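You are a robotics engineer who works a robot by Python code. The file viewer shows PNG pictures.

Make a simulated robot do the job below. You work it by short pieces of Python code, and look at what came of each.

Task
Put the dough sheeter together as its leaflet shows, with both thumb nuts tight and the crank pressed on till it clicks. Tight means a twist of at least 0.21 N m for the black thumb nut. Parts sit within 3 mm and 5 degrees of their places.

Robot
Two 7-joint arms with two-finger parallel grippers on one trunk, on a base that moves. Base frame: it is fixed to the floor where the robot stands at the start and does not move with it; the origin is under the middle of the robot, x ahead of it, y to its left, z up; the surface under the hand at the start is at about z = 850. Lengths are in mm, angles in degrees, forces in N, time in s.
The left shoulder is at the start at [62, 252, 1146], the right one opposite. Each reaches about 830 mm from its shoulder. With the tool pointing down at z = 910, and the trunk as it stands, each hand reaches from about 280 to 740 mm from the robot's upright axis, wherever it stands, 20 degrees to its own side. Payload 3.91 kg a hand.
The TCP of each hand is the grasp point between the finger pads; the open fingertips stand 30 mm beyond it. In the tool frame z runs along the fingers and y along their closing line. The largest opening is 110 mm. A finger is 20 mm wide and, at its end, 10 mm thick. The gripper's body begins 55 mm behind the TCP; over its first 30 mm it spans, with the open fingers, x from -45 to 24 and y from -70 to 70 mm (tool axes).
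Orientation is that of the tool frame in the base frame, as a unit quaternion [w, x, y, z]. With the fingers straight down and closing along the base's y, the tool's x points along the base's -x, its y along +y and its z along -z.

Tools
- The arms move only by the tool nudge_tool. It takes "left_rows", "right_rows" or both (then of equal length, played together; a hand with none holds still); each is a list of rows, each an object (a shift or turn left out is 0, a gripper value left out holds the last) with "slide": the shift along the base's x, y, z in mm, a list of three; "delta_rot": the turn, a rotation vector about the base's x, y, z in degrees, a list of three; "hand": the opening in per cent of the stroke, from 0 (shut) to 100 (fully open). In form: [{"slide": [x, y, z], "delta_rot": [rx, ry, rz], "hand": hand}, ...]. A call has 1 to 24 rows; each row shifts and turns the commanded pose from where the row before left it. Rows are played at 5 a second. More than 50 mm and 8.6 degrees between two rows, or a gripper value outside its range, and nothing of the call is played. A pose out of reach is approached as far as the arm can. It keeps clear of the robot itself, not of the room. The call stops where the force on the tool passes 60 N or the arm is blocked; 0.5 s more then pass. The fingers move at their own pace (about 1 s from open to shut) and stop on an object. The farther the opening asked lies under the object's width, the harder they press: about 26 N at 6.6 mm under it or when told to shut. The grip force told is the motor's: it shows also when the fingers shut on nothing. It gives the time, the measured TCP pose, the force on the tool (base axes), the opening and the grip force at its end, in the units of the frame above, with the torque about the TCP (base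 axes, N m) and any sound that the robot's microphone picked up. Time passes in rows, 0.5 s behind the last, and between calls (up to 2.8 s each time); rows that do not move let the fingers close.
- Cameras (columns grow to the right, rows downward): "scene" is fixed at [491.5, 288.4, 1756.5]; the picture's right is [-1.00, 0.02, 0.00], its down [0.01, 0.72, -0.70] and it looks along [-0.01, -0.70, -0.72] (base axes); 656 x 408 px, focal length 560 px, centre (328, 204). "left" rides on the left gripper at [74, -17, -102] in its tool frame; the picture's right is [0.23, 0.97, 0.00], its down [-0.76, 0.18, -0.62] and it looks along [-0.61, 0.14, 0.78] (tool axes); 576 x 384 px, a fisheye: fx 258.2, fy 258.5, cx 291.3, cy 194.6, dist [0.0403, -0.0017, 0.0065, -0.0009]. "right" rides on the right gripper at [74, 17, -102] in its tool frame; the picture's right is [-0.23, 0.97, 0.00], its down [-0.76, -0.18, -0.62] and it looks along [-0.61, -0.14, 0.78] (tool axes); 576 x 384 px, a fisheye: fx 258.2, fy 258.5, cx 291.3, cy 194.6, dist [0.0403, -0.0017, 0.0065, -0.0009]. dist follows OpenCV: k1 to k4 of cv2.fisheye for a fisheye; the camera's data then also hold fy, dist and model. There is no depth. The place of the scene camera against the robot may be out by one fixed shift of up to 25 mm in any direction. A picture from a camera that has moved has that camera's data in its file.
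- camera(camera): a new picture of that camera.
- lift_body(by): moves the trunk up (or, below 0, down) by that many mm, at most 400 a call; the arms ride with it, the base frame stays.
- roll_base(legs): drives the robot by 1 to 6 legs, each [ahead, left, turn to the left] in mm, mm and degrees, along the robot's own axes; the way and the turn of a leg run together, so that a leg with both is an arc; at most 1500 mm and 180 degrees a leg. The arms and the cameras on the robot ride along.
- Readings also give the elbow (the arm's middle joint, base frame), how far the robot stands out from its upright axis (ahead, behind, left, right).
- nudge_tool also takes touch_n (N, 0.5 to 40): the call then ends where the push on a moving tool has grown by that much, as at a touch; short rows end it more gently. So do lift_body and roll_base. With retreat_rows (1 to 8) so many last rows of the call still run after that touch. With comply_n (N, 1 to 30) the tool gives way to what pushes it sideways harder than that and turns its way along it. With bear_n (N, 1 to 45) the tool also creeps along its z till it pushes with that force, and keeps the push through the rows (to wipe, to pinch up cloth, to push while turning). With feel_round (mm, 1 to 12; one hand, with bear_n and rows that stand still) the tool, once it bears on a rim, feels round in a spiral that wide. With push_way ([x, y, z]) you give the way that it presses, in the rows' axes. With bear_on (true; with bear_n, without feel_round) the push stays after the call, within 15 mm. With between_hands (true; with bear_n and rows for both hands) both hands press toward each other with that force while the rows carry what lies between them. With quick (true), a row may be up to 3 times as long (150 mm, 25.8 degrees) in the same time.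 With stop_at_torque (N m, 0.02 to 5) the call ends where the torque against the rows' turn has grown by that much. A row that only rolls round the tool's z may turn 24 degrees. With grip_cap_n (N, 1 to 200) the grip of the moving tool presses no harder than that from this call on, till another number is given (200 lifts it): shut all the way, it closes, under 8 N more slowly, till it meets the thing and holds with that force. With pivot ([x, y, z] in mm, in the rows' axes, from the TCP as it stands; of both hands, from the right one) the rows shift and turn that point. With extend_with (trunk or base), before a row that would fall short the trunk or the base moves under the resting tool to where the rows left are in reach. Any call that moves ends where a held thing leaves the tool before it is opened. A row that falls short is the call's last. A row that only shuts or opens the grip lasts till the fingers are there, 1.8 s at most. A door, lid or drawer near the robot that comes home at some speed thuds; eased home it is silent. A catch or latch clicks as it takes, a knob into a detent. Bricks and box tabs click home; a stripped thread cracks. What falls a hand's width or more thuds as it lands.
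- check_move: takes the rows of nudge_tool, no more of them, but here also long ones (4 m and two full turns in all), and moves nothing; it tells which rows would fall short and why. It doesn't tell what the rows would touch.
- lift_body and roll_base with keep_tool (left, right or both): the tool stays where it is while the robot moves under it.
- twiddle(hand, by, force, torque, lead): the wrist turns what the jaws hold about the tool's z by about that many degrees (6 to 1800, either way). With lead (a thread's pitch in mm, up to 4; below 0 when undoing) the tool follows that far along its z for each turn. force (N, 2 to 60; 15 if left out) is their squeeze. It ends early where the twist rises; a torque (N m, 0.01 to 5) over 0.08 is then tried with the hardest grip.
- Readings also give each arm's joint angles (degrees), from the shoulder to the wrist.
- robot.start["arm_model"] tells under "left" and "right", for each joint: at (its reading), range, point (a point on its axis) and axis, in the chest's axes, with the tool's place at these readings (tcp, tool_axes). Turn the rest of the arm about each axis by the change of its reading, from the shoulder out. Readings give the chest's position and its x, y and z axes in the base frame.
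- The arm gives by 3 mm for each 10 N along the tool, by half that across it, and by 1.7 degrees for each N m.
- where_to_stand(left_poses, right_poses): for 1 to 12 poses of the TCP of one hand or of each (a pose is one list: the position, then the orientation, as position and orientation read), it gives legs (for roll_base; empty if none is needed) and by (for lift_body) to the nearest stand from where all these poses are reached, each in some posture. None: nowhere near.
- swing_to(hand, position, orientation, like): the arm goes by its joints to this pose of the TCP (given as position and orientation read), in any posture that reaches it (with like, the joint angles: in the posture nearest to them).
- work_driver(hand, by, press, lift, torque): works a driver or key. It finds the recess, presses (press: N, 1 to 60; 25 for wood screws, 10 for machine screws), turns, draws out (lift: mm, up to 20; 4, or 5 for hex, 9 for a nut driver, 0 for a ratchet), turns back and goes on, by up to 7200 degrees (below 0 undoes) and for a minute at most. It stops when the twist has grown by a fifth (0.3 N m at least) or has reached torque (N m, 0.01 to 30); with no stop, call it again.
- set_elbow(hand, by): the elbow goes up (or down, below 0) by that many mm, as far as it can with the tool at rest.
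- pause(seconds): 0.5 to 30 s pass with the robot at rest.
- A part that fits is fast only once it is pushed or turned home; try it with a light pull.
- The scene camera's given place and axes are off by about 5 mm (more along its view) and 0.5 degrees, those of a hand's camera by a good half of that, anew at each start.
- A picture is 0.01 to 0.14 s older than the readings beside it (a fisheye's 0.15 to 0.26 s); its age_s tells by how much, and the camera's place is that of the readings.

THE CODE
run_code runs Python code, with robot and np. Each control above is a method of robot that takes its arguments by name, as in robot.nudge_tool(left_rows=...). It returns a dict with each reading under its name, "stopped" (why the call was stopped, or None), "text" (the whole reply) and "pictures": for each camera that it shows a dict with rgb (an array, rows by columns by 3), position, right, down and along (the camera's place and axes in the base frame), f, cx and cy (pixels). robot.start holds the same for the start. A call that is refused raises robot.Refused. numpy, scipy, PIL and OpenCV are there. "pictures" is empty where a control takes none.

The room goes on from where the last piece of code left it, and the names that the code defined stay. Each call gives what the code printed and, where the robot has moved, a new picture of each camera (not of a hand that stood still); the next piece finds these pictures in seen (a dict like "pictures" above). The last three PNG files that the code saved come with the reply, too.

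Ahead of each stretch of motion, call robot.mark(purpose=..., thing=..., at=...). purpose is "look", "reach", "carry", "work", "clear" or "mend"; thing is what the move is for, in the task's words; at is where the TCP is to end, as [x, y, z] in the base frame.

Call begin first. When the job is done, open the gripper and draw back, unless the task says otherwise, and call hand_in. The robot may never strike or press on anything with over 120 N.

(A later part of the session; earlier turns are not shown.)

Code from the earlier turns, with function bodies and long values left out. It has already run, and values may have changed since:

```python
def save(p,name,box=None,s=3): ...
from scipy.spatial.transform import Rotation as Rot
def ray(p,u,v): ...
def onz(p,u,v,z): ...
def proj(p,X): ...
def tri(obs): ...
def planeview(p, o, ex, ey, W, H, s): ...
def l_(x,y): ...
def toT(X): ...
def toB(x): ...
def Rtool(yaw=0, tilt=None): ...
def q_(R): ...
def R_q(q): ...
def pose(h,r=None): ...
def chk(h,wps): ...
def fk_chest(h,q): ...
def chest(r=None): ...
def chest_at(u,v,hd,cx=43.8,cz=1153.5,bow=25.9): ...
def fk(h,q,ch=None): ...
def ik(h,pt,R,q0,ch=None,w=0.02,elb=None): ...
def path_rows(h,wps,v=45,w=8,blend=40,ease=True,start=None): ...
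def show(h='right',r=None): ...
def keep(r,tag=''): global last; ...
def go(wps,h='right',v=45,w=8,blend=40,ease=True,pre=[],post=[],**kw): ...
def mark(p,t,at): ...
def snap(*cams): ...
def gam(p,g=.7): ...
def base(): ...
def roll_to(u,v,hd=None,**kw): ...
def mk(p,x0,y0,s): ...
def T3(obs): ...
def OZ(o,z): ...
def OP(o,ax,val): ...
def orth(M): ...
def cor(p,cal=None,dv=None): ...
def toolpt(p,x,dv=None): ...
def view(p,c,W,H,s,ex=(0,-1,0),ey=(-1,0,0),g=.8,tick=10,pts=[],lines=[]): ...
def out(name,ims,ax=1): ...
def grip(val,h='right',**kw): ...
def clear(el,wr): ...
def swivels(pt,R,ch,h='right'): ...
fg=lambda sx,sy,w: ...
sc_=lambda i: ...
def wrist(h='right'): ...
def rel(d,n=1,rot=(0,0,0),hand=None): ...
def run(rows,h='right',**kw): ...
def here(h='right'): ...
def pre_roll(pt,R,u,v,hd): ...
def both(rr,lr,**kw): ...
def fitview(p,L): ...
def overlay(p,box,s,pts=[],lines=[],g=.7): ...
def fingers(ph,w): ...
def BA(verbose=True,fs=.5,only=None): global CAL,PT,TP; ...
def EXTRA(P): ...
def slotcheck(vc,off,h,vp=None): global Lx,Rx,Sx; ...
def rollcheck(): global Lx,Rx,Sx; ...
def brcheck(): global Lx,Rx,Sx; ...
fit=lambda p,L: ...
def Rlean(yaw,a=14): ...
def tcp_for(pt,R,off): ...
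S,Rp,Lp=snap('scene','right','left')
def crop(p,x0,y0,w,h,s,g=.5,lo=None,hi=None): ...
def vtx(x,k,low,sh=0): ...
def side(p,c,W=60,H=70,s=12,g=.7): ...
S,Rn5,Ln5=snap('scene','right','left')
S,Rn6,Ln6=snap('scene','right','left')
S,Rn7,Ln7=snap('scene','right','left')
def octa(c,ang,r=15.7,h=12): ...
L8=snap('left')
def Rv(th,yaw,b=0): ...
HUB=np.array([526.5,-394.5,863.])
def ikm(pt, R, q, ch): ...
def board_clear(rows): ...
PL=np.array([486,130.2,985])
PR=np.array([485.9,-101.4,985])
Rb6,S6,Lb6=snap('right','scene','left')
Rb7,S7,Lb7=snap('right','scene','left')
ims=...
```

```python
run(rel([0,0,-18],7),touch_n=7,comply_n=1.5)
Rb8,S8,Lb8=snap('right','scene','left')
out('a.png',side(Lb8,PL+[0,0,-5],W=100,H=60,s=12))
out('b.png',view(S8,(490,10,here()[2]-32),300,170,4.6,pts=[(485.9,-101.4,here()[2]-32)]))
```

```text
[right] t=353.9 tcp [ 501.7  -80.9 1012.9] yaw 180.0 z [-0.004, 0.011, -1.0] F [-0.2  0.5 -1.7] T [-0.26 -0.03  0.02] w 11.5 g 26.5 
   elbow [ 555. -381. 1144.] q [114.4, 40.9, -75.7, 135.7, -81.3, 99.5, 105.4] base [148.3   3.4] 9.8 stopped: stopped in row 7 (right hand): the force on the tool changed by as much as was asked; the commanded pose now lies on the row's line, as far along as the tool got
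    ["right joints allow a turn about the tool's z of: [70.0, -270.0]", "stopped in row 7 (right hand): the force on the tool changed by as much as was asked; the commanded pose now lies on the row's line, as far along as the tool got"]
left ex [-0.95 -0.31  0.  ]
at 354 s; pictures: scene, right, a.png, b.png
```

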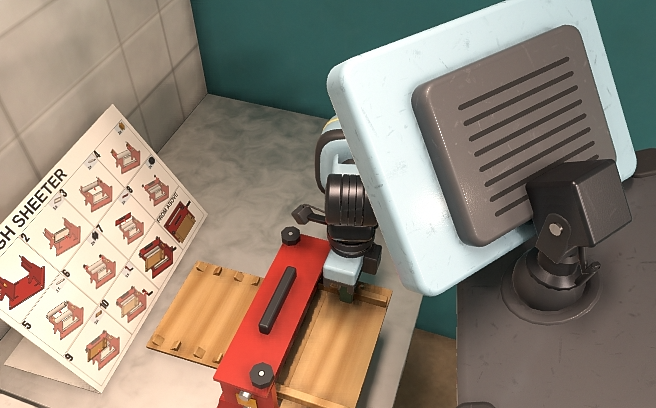

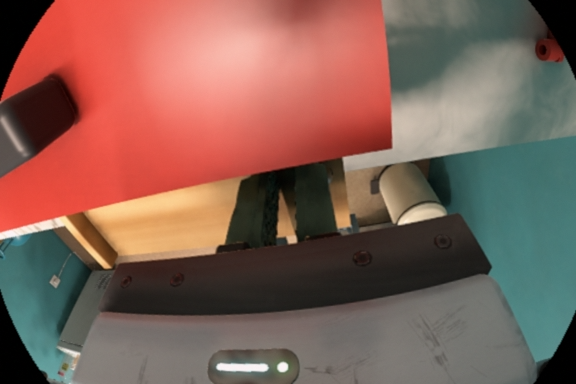

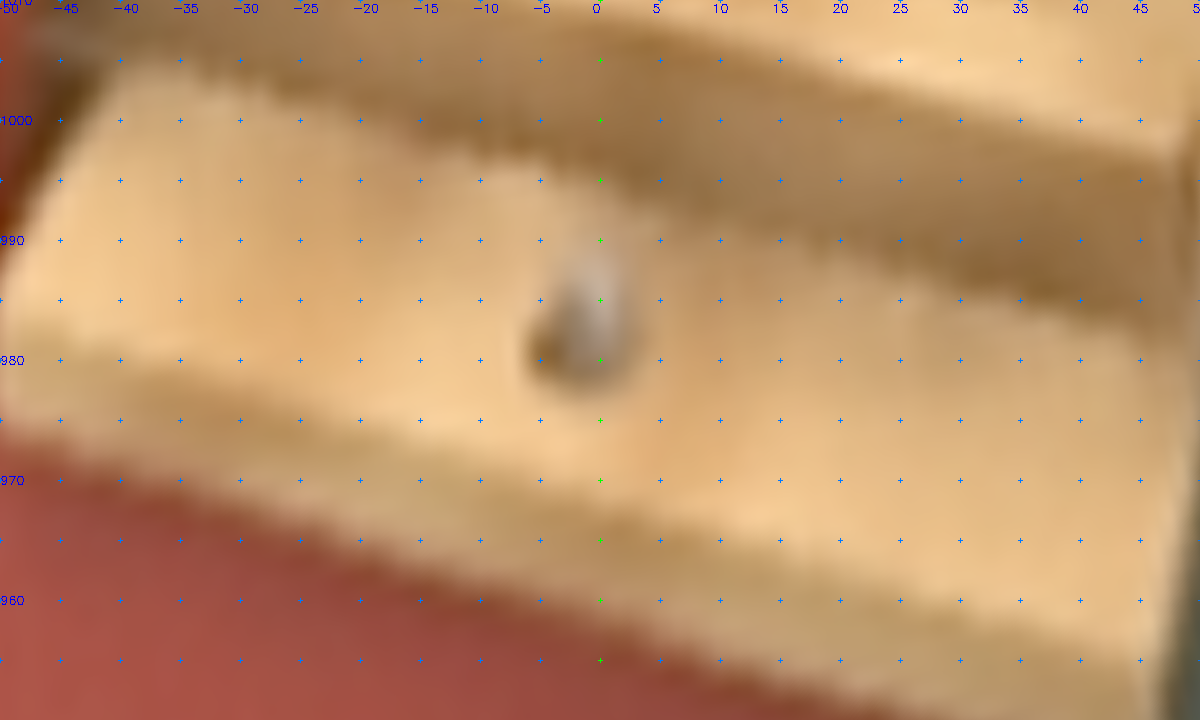

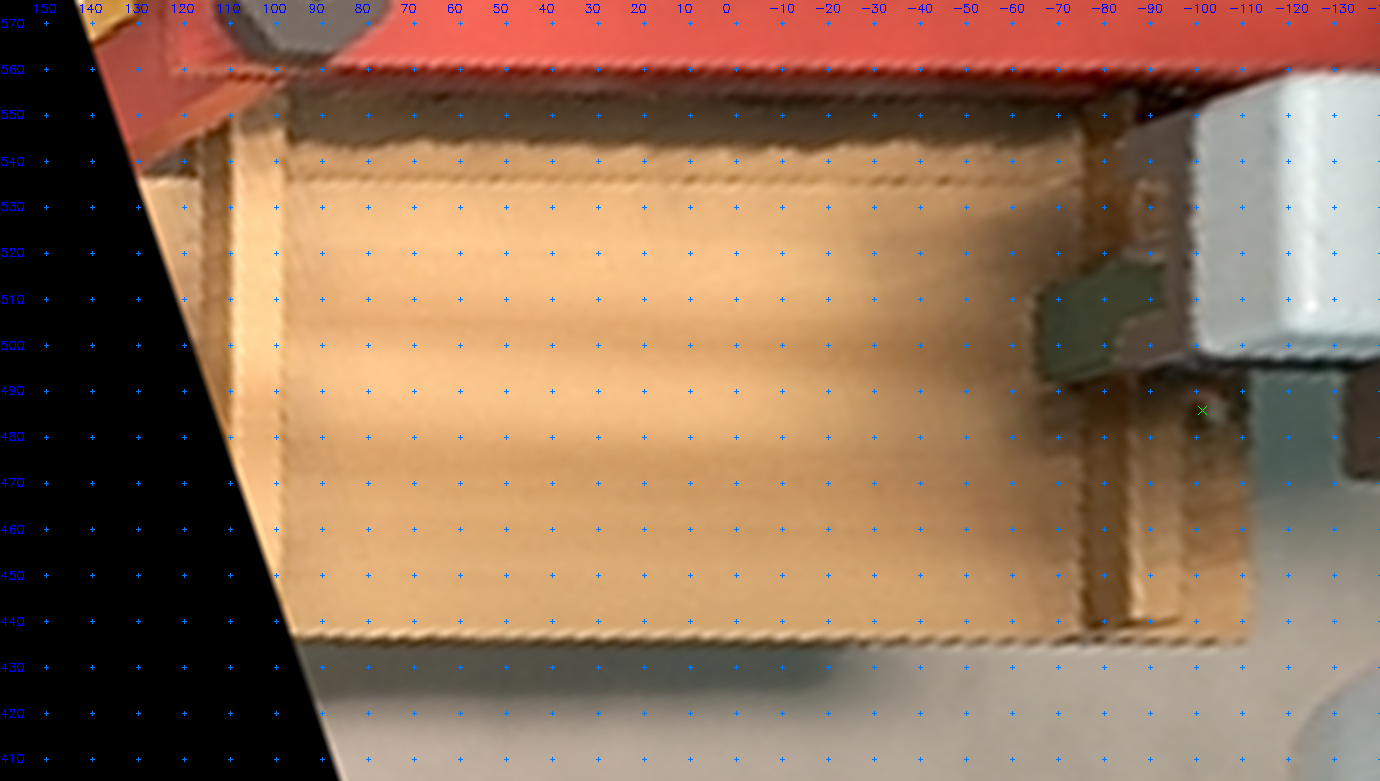

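```python
Rc=Rv(-12,-90,8);gc=tcp_for(HUB,Rc,[0,0,25]);hc=tcp_for(HUB,Rc,[0,0,58])
mark('clear','feed board',(503,-90,1046))
run(rel([0,0,-1.5],1)+[{'hand':20}])
mark('reach','crank',gc)
go([(here()+[0,0,40],Rtool(-179),20),((512,-150,1055),Rtool(-165),20),((548,-275,1025),Rv(-3,-122,4),35),(tcp_for(HUB,Rc,[0,0,85]),Rv(-11,-93,8)),(hc,Rc)],v=45,w=8,blend=22)
Rc0,S9,Lb9=snap('right','scene','left')
out('a.png',view(Rc0,(560,-415,863),130,140,7,pts=[toolpt(Rc0,[0,0,58])]))
out('b.png',side(Lb9,PL+[0,0,-5],W=120,H=60,s=10))
save(gam(S9),'c.png',(230,220,420,408),5)
```

```text
[right] t=354.6 tcp [ 501.   -78.8 1013.1] yaw -179.9 z [-0.002, 0.01, -1.0] F [-0.6  1.8  4.5] T [-0.03 -0.   -0.02] w 21.0 g 0.1 
   elbow [ 554. -383. 1144.] q [114.3, 40.8, -75.7, 135.7, -81.5, 99.5, 105.4] base [148.2   3.4] 9.8 stopped: None
    ["right joints allow a turn about the tool's z of: [70.0, -270.0]"]
[right] t=358.0 tcp [ 515.6 -406.5  916.2] yaw -90.3 z [0.202, 0.142, -0.969] F [-0.2  0.3  0.4] T [ 0.02  0.01 -0.02] w 38.5 g 0.2 
   elbow [ 208. -565. 1173.] q [100.4, 113.6, -88.4, 135.0, -93.9, 62.3, -59.0] base [148.2   3.4] 9.8 stopped: None
    ["right joints allow a turn about the tool's z of: [230.0, -110.0]"]
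left ex [-0.95 -0.31  0.  ]
at 358 s; pictures: scene, right, a.png, b.png, c.png
```

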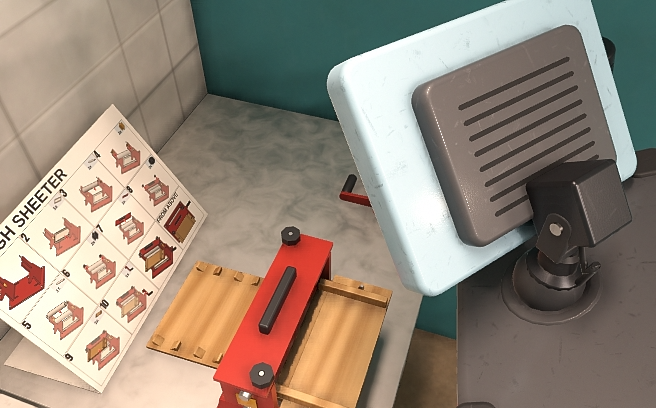

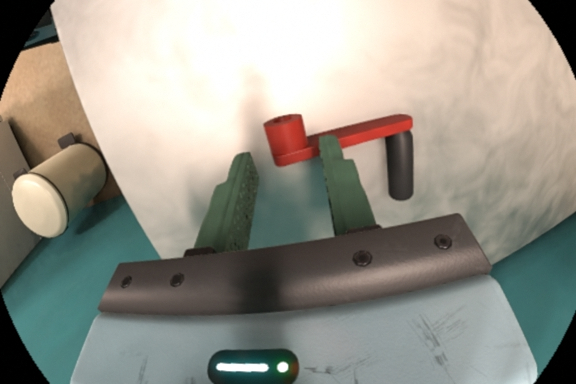

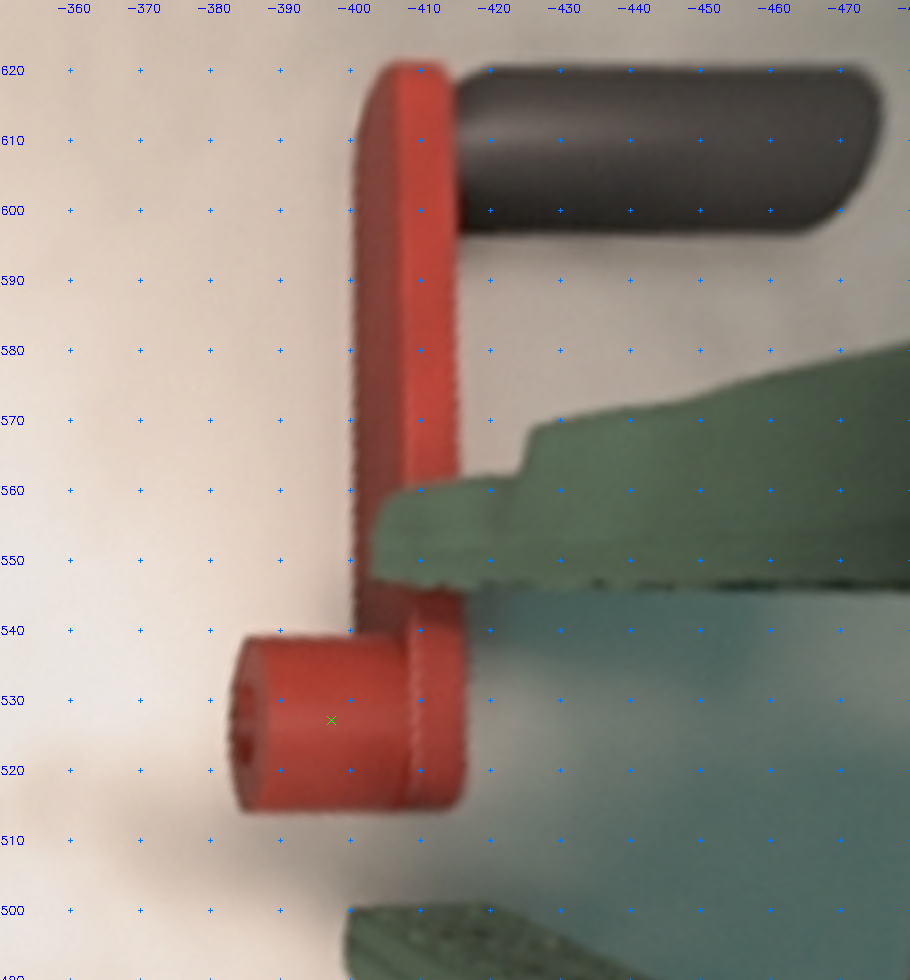

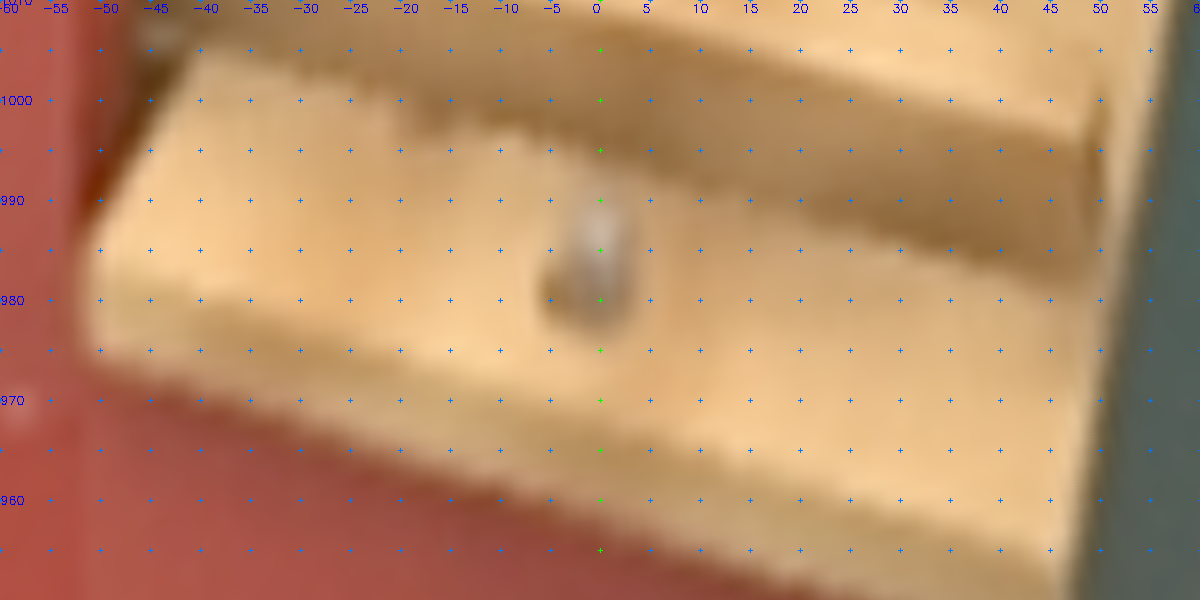

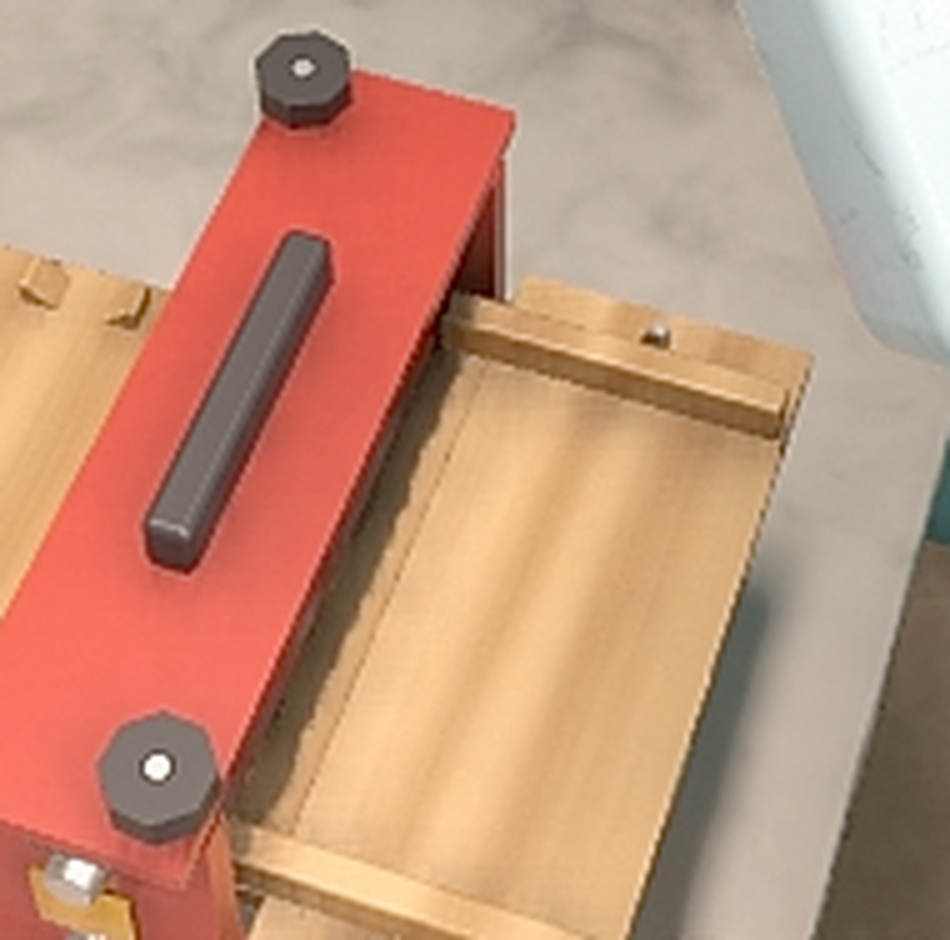

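```python
HUB=np.array([526.3,-392.2,862.5]);gc=tcp_for(HUB,Rc,[0,0,23.5]);mark('reach','crank',gc)
go([(tcp_for(HUB,Rc,[0,0,46]),Rc,30),(gc,Rc)],v=12,blend=5,touch_n=3)
Rc1=snap('right')
out('a.png',view(Rc1,(535,-405,862.5),80,80,10,tick=5,pts=[toolpt(Rc1,[0,0,23.5])]))
```

```text
[right] t=360.3 tcp [ 520.1 -394.4  885.1] yaw -89.9 z [0.208, 0.138, -0.968] F [-0.6 -0.  -0.4] T [-0.01 -0.01 -0.01] w 32.8 g 0.0 
   elbow [ 228. -569. 1167.] q [100.2, 109.8, -94.4, 134.5, -100.6, 58.1, -54.8] base [148.2   3.4] 9.8 stopped: stopped in row 5 (right hand): the force on the tool changed by as much as was asked; the commanded pose now lies on the row's line, as far along as the tool got
    ["right joints allow a turn about the tool's z of: [230.0, -110.0]", "stopped in row 5 (right hand): the force on the tool changed by as much as was asked; the commanded pose now lies on the row's line, as far along as the tool got"]
at 360 s; pictures: scene, right, a.png
```

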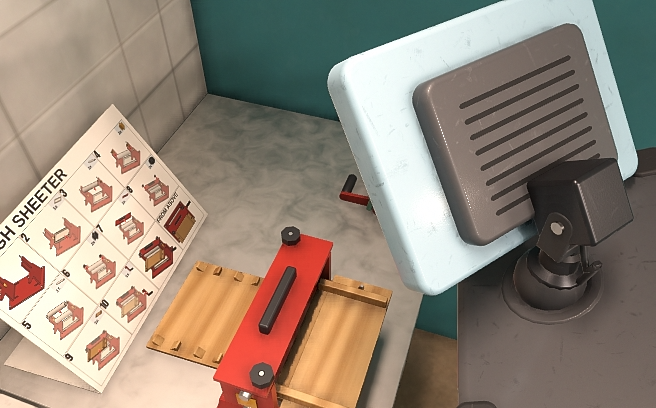

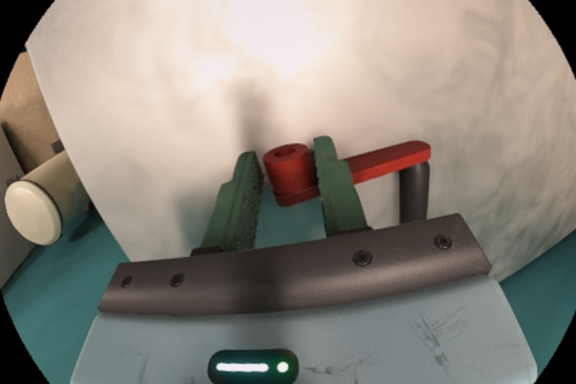

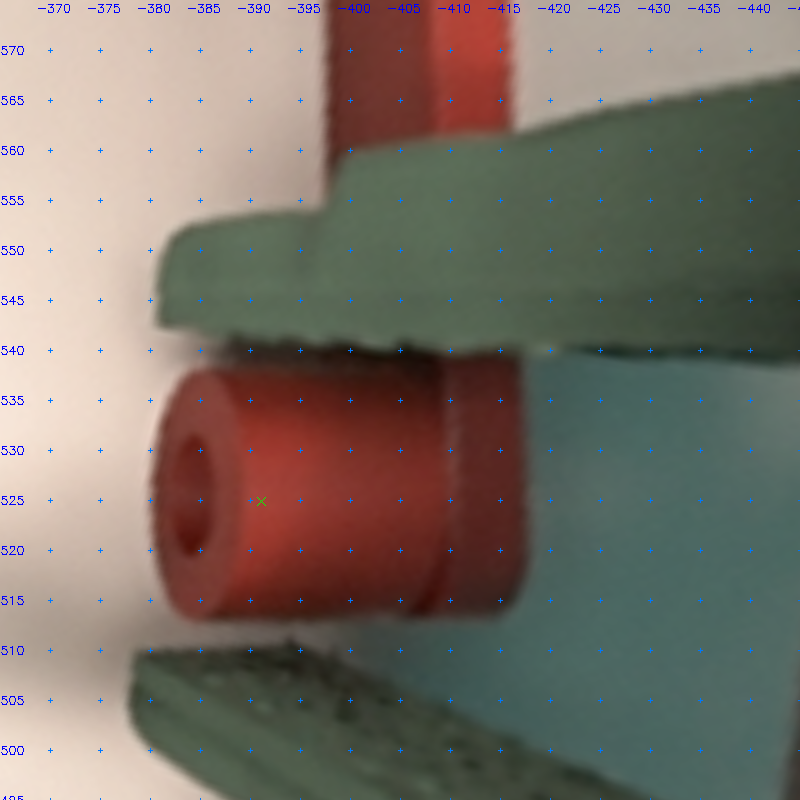

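```python
grip(0)
Rc2=snap('right')
out('a.png',view(Rc2,(560,-415,862.5),110,140,7,tick=5,pts=[toolpt(Rc2,[0,0,23.5])]))
pc,Rc_=pose('right');MO=Rc_.inv().apply(toB([525.2,-384.5,862.5])-pc);print('mouth in tool',MO)
def Rturn(th):return Rot.from_rotvec(toB([0,th,0]),degrees=True)*Rc_
for th in (88,80,75):
    wps=[(here()+[2,0,45],Rturn(4)),(tcp_for([575,-260,960],Rturn(50),MO),Rturn(50)),(tcp_for([580.5,-150,963.5],Rturn(th),MO),Rturn(th)),(tcp_for([580.5,-112,963.5],Rturn(th),MO),Rturn(th))]
    rows=path_rows('right',wps,v=45,w=8);print(th,len(rows),robot.check_move(right_rows=rows)['text'])
```

```text
[right] t=360.9 tcp [ 520.1 -394.4  885.2] yaw -89.9 z [0.209, 0.14, -0.968] F [-0.1 -0.1  0.1] T [-0.03 -0.01  0.01] w 24.6 g 25.9 
   elbow [ 226. -568. 1166.] q [100.2, 109.9, -94.4, 134.5, -100.7, 58.0, -54.8] base [148.2   3.4] 9.8 stopped: None
    ['left_mean force: [0.01, 0.27, 0.08]', 'right_mean force: [-0.34, -0.21, 0.16]', "right joints allow a turn about the tool's z of: [230.0, -110.0]"]
mouth in tool [ 6.56  0.23 24.43]
88 15 every row is in reach
80 14 every row is in reach
75 13 every row is in reach
at 361 s; pictures: scene, right, a.png
```

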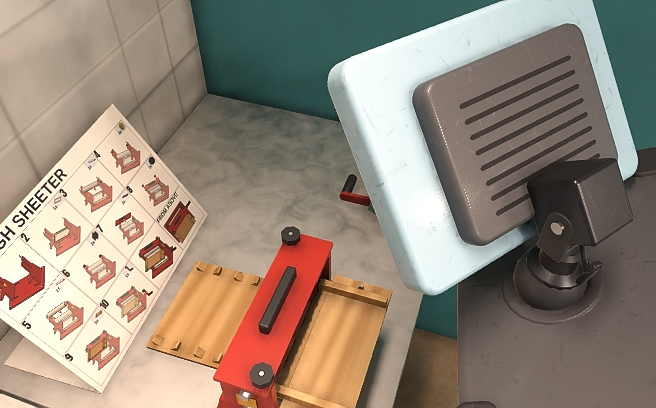

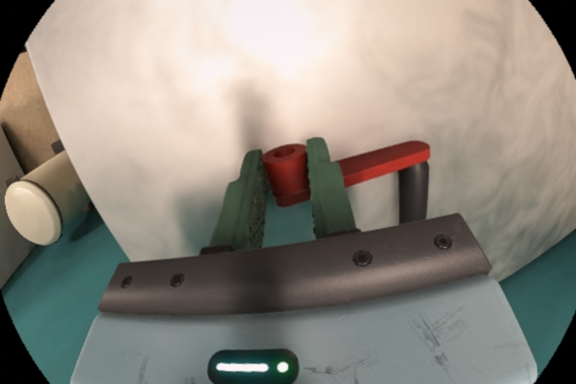

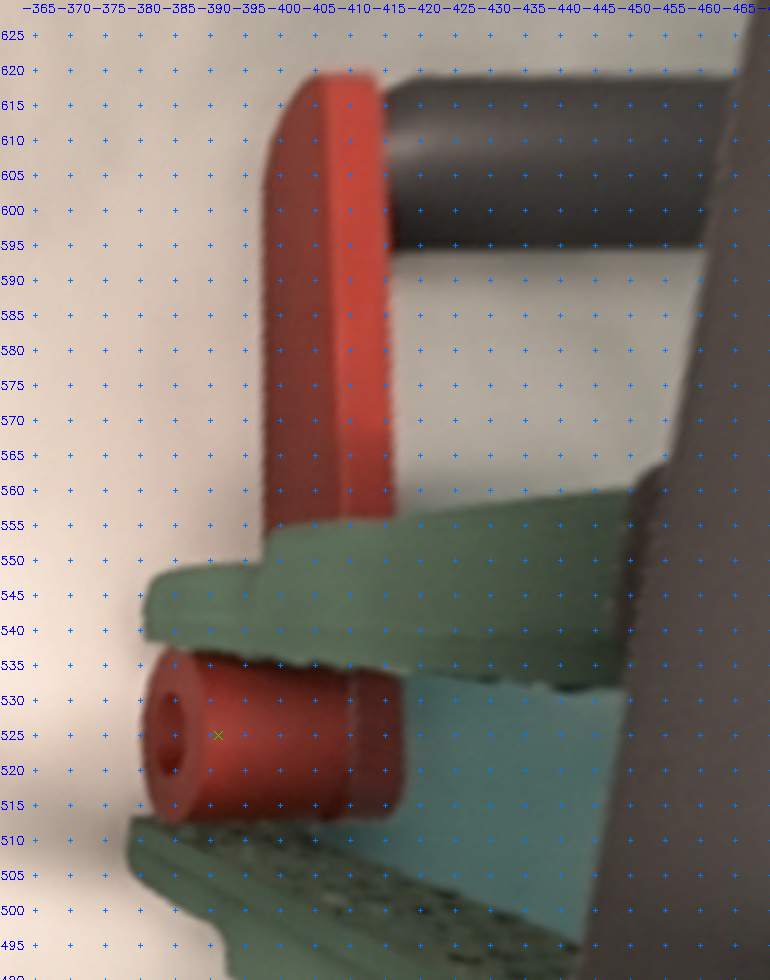

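```python
mark('carry','crank',tcp_for([580.5,-136,963.5],Rturn(88),MO))
go([(here()+[2,0,45],Rturn(4)),(tcp_for([572,-265,960],Rturn(52),MO),Rturn(52)),(tcp_for([578.5,-180,964.5],Rturn(85),MO),Rturn(85)),(tcp_for([578.5,-149,964.5],Rturn(88),MO),Rturn(88))],v=36,w=7)
Rc3,S10=snap('right','scene')
save(gam(Rc3),'a.png',(180,40,460,250),5)
save(gam(S10),'b.png',(190,150,400,330),5)
```

```text
[right] t=364.5 tcp [ 602.  -158.   971.5] yaw -88.8 z [-0.96, 0.136, -0.243] F [ 0.1  0.4 -0.3] T [ 0.   -0.03  0.02] w 23.8 g 25.8 
   elbow [ 564. -357. 1147.] q [119.0, 35.8, -119.8, 73.4, -20.7, 115.3, -40.4] base [148.2   3.4] 9.8 stopped: None
    ["right joints allow a turn about the tool's z of: [220.0, -130.0]"]
at 365 s; pictures: scene, right, a.png, b.png
```

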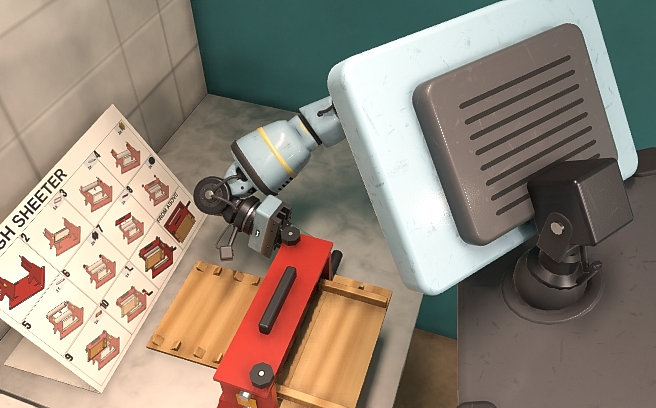

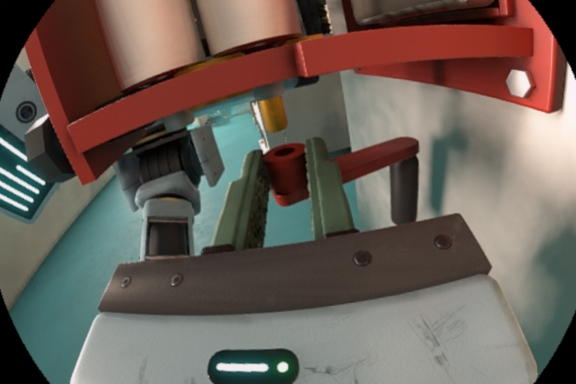

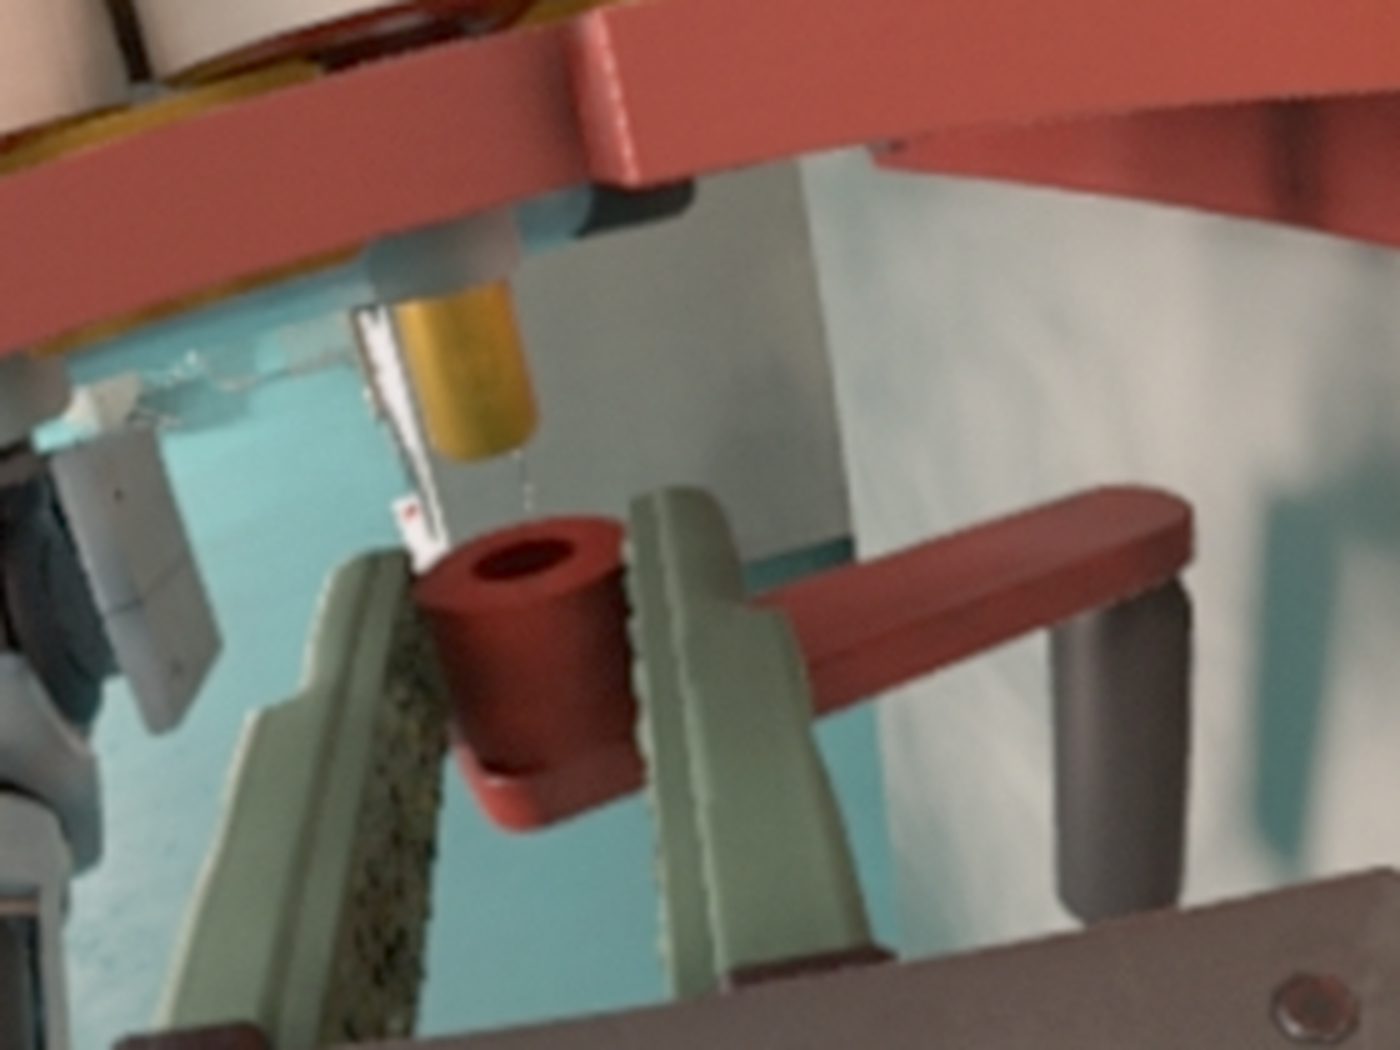

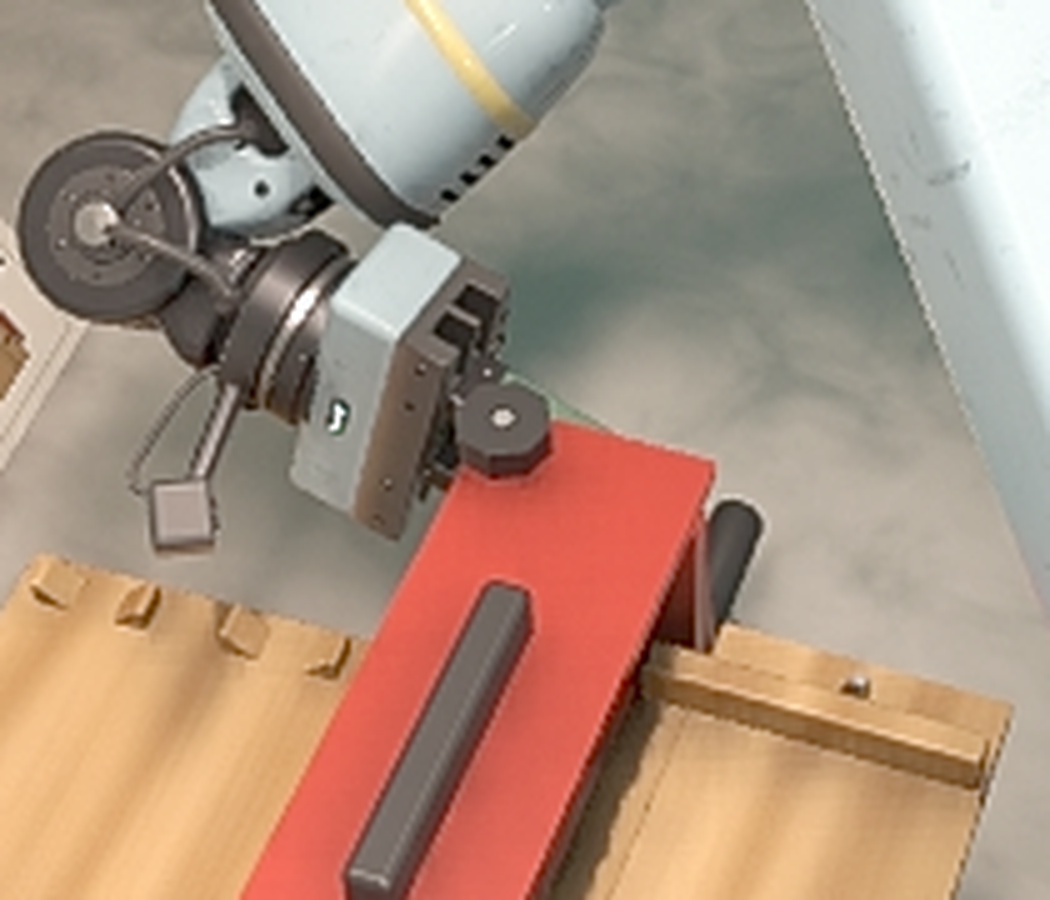

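```python
from scipy.ndimage import map_coordinates
def cyl_lines(p,a,b,r):
    o=cor(p)['position'];a=np.array(a,float);b=np.array(b,float);d=(b-a)/np.linalg.norm(b-a)
    w=o-a;w-=d*(w@d);D=np.linalg.norm(w);w/=D;n=np.cross(d,w);c=r/D;s=np.sqrt(1-c*c)
    L=[[a+(b-a)*t+r*(c*w+sg*s*n) for t in np.linspace(0,1,8)] for sg in(-1,1)]
    for e in(a,b):L.append([e+r*(np.cos(t)*w+np.sin(t)*n) for t in np.linspace(0,2*np.pi,40)])
    return L
m=toolpt(Rc3,MO);print('mouth',m,'cam',cor(Rc3)['position'])
out('a.png',view(Rc3,(579,-160,945),150,180,6,ex=(0,1,0),ey=(0,0,-1),tick=10,pts=[m]))
out('b.png',view(Rc3,(579,-142,963),80,60,15,ex=(0,1,0),ey=(0,0,-1),tick=5,pts=[m]))
out('c.png',view(S10,(565,-210,882),100,70,10,tick=5))
```

```text
mouth [ 579.41 -148.22  965.59] cam [711.57 -99.1  979.45]
at 365 s; pictures: a.png, b.png, c.png
```

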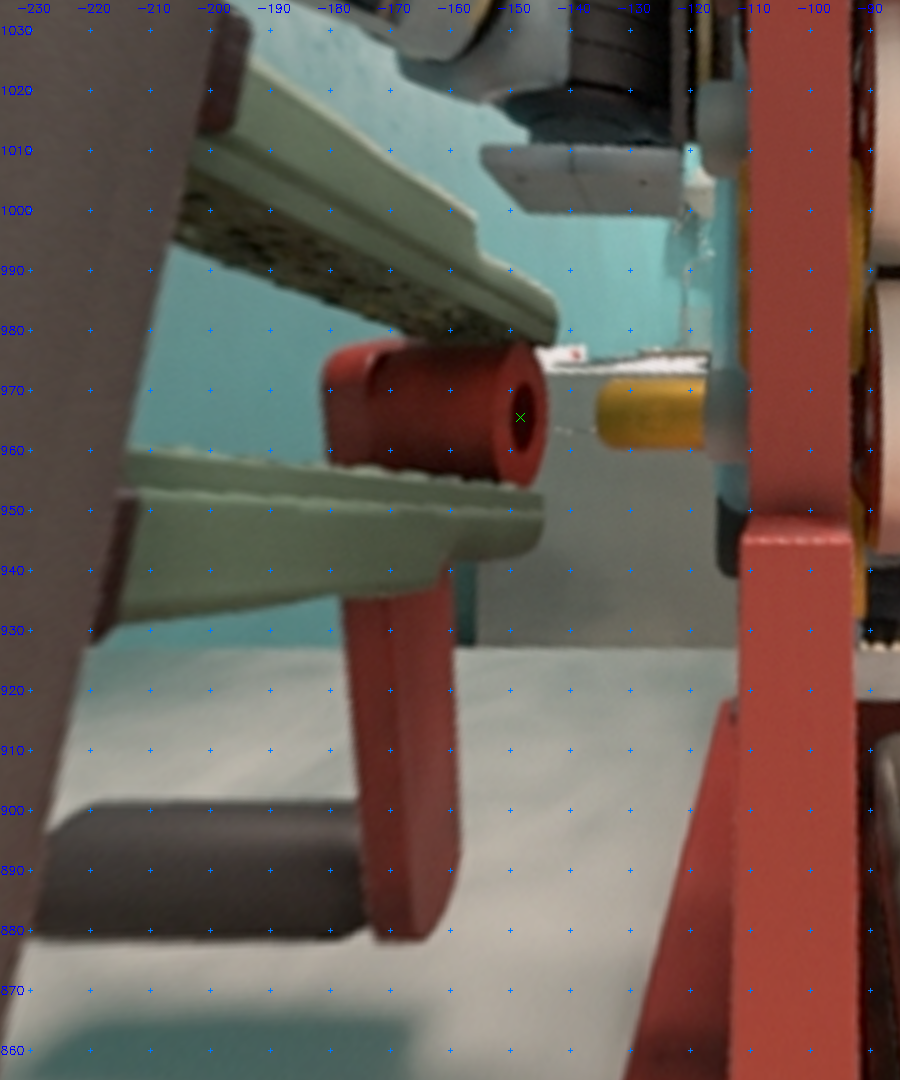

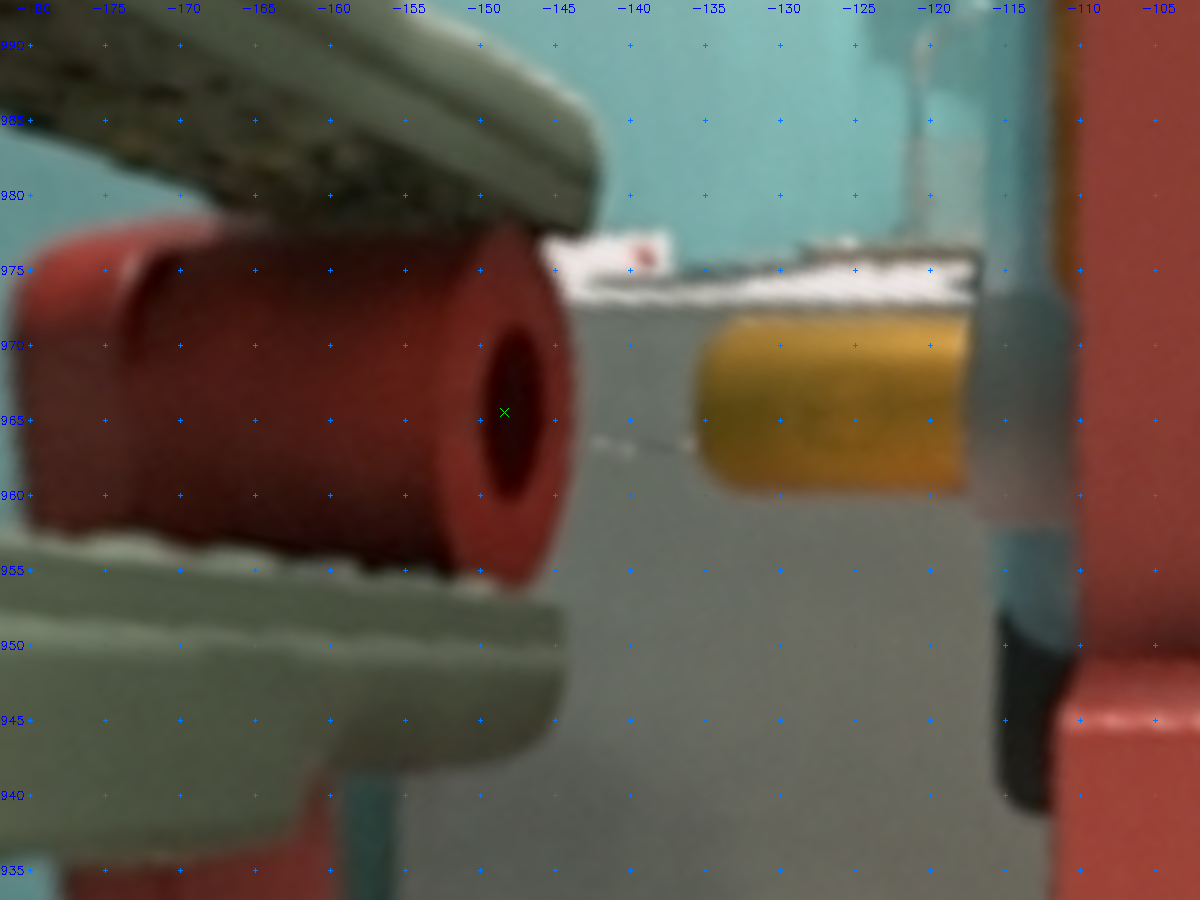

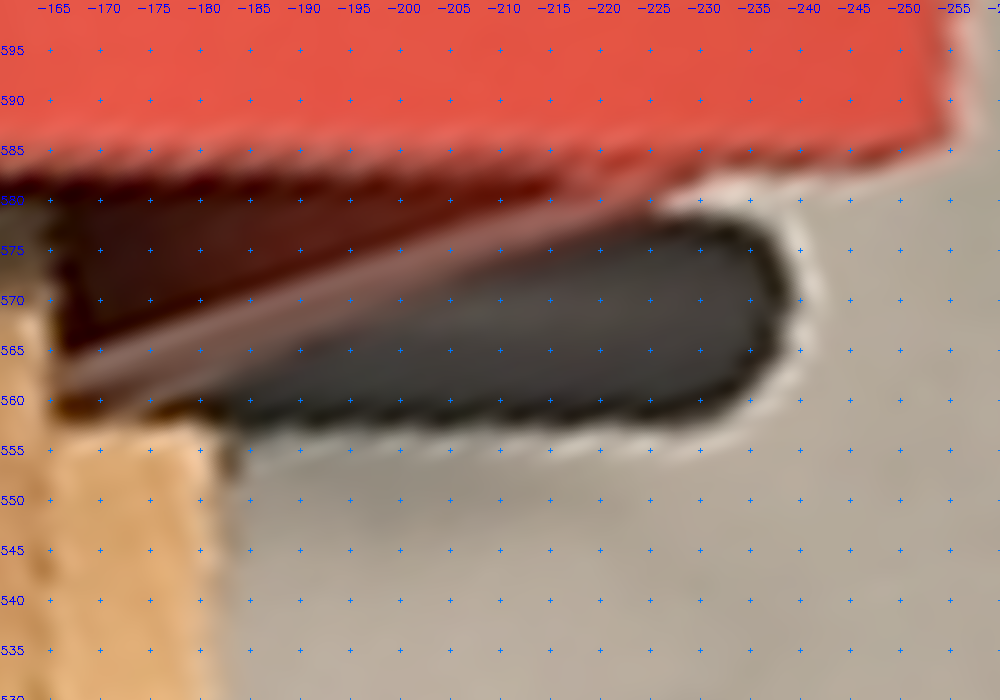

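```python
Rn=Rot.from_rotvec(toB([0,-8,0]),degrees=True)*pose('right')[1]
go([(tcp_for([579.2,-138.5,966],Rn,MO),Rn)],v=10,w=6)
Rc4,S11=snap('right','scene');m=toolpt(Rc4,MO);print('mouth',m,'cam',cor(Rc4)['position'])
out('b.png',view(Rc4,(579,-130,963),90,60,15,ex=(0,1,0),ey=(0,0,-1),tick=5,pts=[m]))
out('c.png',view(S11,(565,-210,882),100,70,10,tick=5))
```

```text
[right] t=365.6 tcp [ 601.5 -149.1  975.1] yaw -89.8 z [-0.915, 0.14, -0.378] F [-0.1 -0.6 -0.6] T [ 0.04 -0.01  0.01] w 23.8 g 26.0 
   elbow [ 557. -369. 1163.] q [122.0, 37.4, -118.6, 78.2, -25.1, 109.1, -39.5] base [148.2   3.4] 9.8 stopped: None
    ["right joints allow a turn about the tool's z of: [220.0, -140.0]"]
mouth [ 580.03 -139.16  966.02] cam [709.1  -90.59 998.48]
at 366 s; pictures: scene, right, b.png, c.png
```

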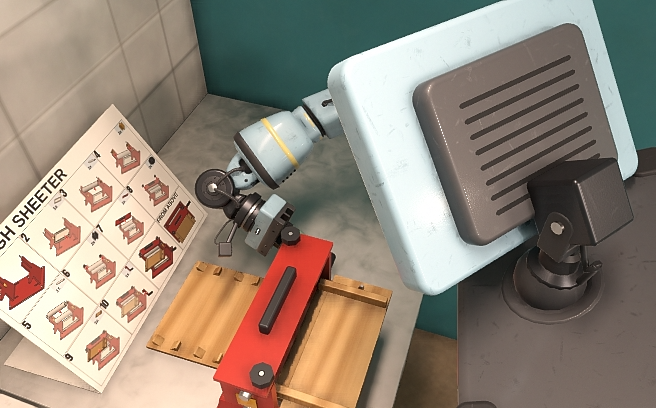

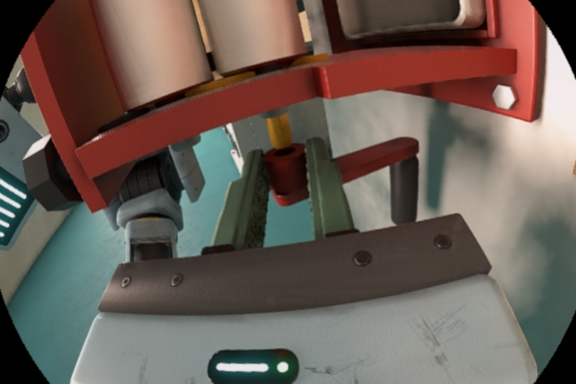

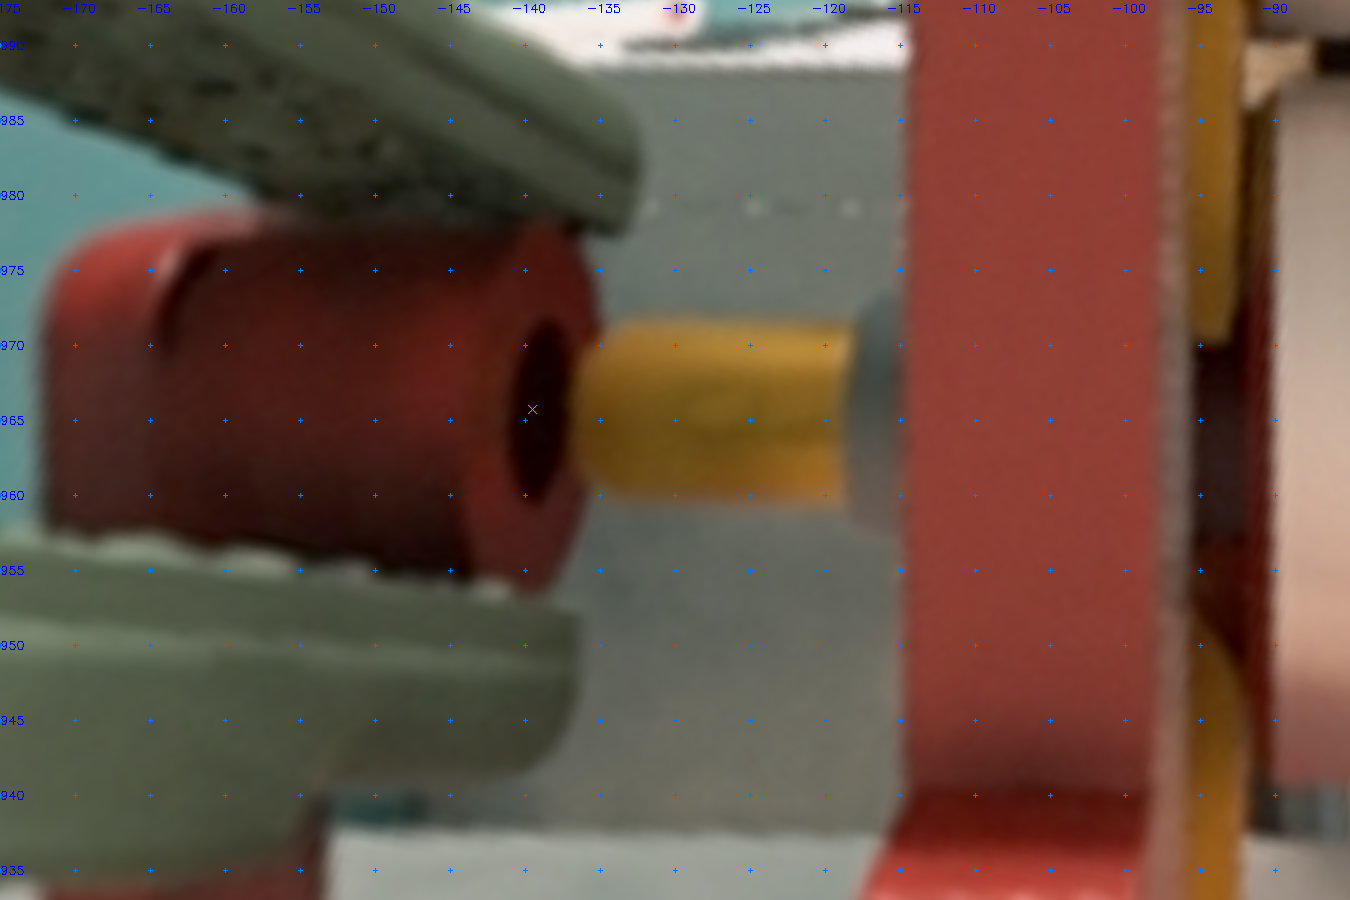

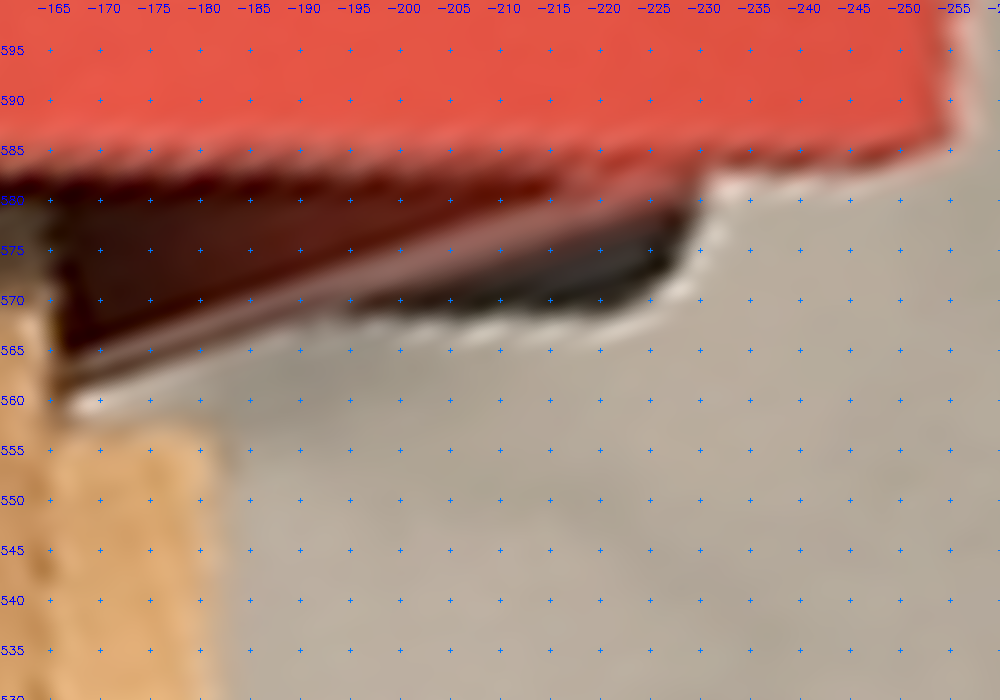

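```python
mark('work','crank',here()+[0,21,0])
r=run(rel([-0.8,24,0],10),touch_n=14,comply_n=1.5)
Rc5=snap('right');m=toolpt(Rc5,MO);print('mouth',m)
out('b.png',view(Rc5,(579,-130,963),90,60,15,ex=(0,1,0),ey=(0,0,-1),tick=5,pts=[m]))
```

```text
[right] t=367.2 tcp [ 600.6 -143.2  973.7] yaw -90.0 z [-0.92, 0.124, -0.371] F [-1.5 -5.3  0.3] T [-0.05 -0.02  0.13] w 23.8 g 25.8 
   elbow [ 564. -358. 1157.] q [121.6, 36.3, -118.1, 77.6, -25.1, 109.7, -39.0] base [148.2   3.6] 9.8 stopped: stopped in row 6 (right hand): the force on the tool changed by as much as was asked; the commanded pose now lies on the row's line, as far along as the tool got
    ["right joints allow a turn about the tool's z of: [220.0, -140.0]", "stopped in row 6 (right hand): the force on the tool changed by as much as was asked; the commanded pose now lies on the row's line, as far along as the tool got"]
mouth [ 578.97 -133.67  964.71]
at 367 s; pictures: scene, right, b.png
```

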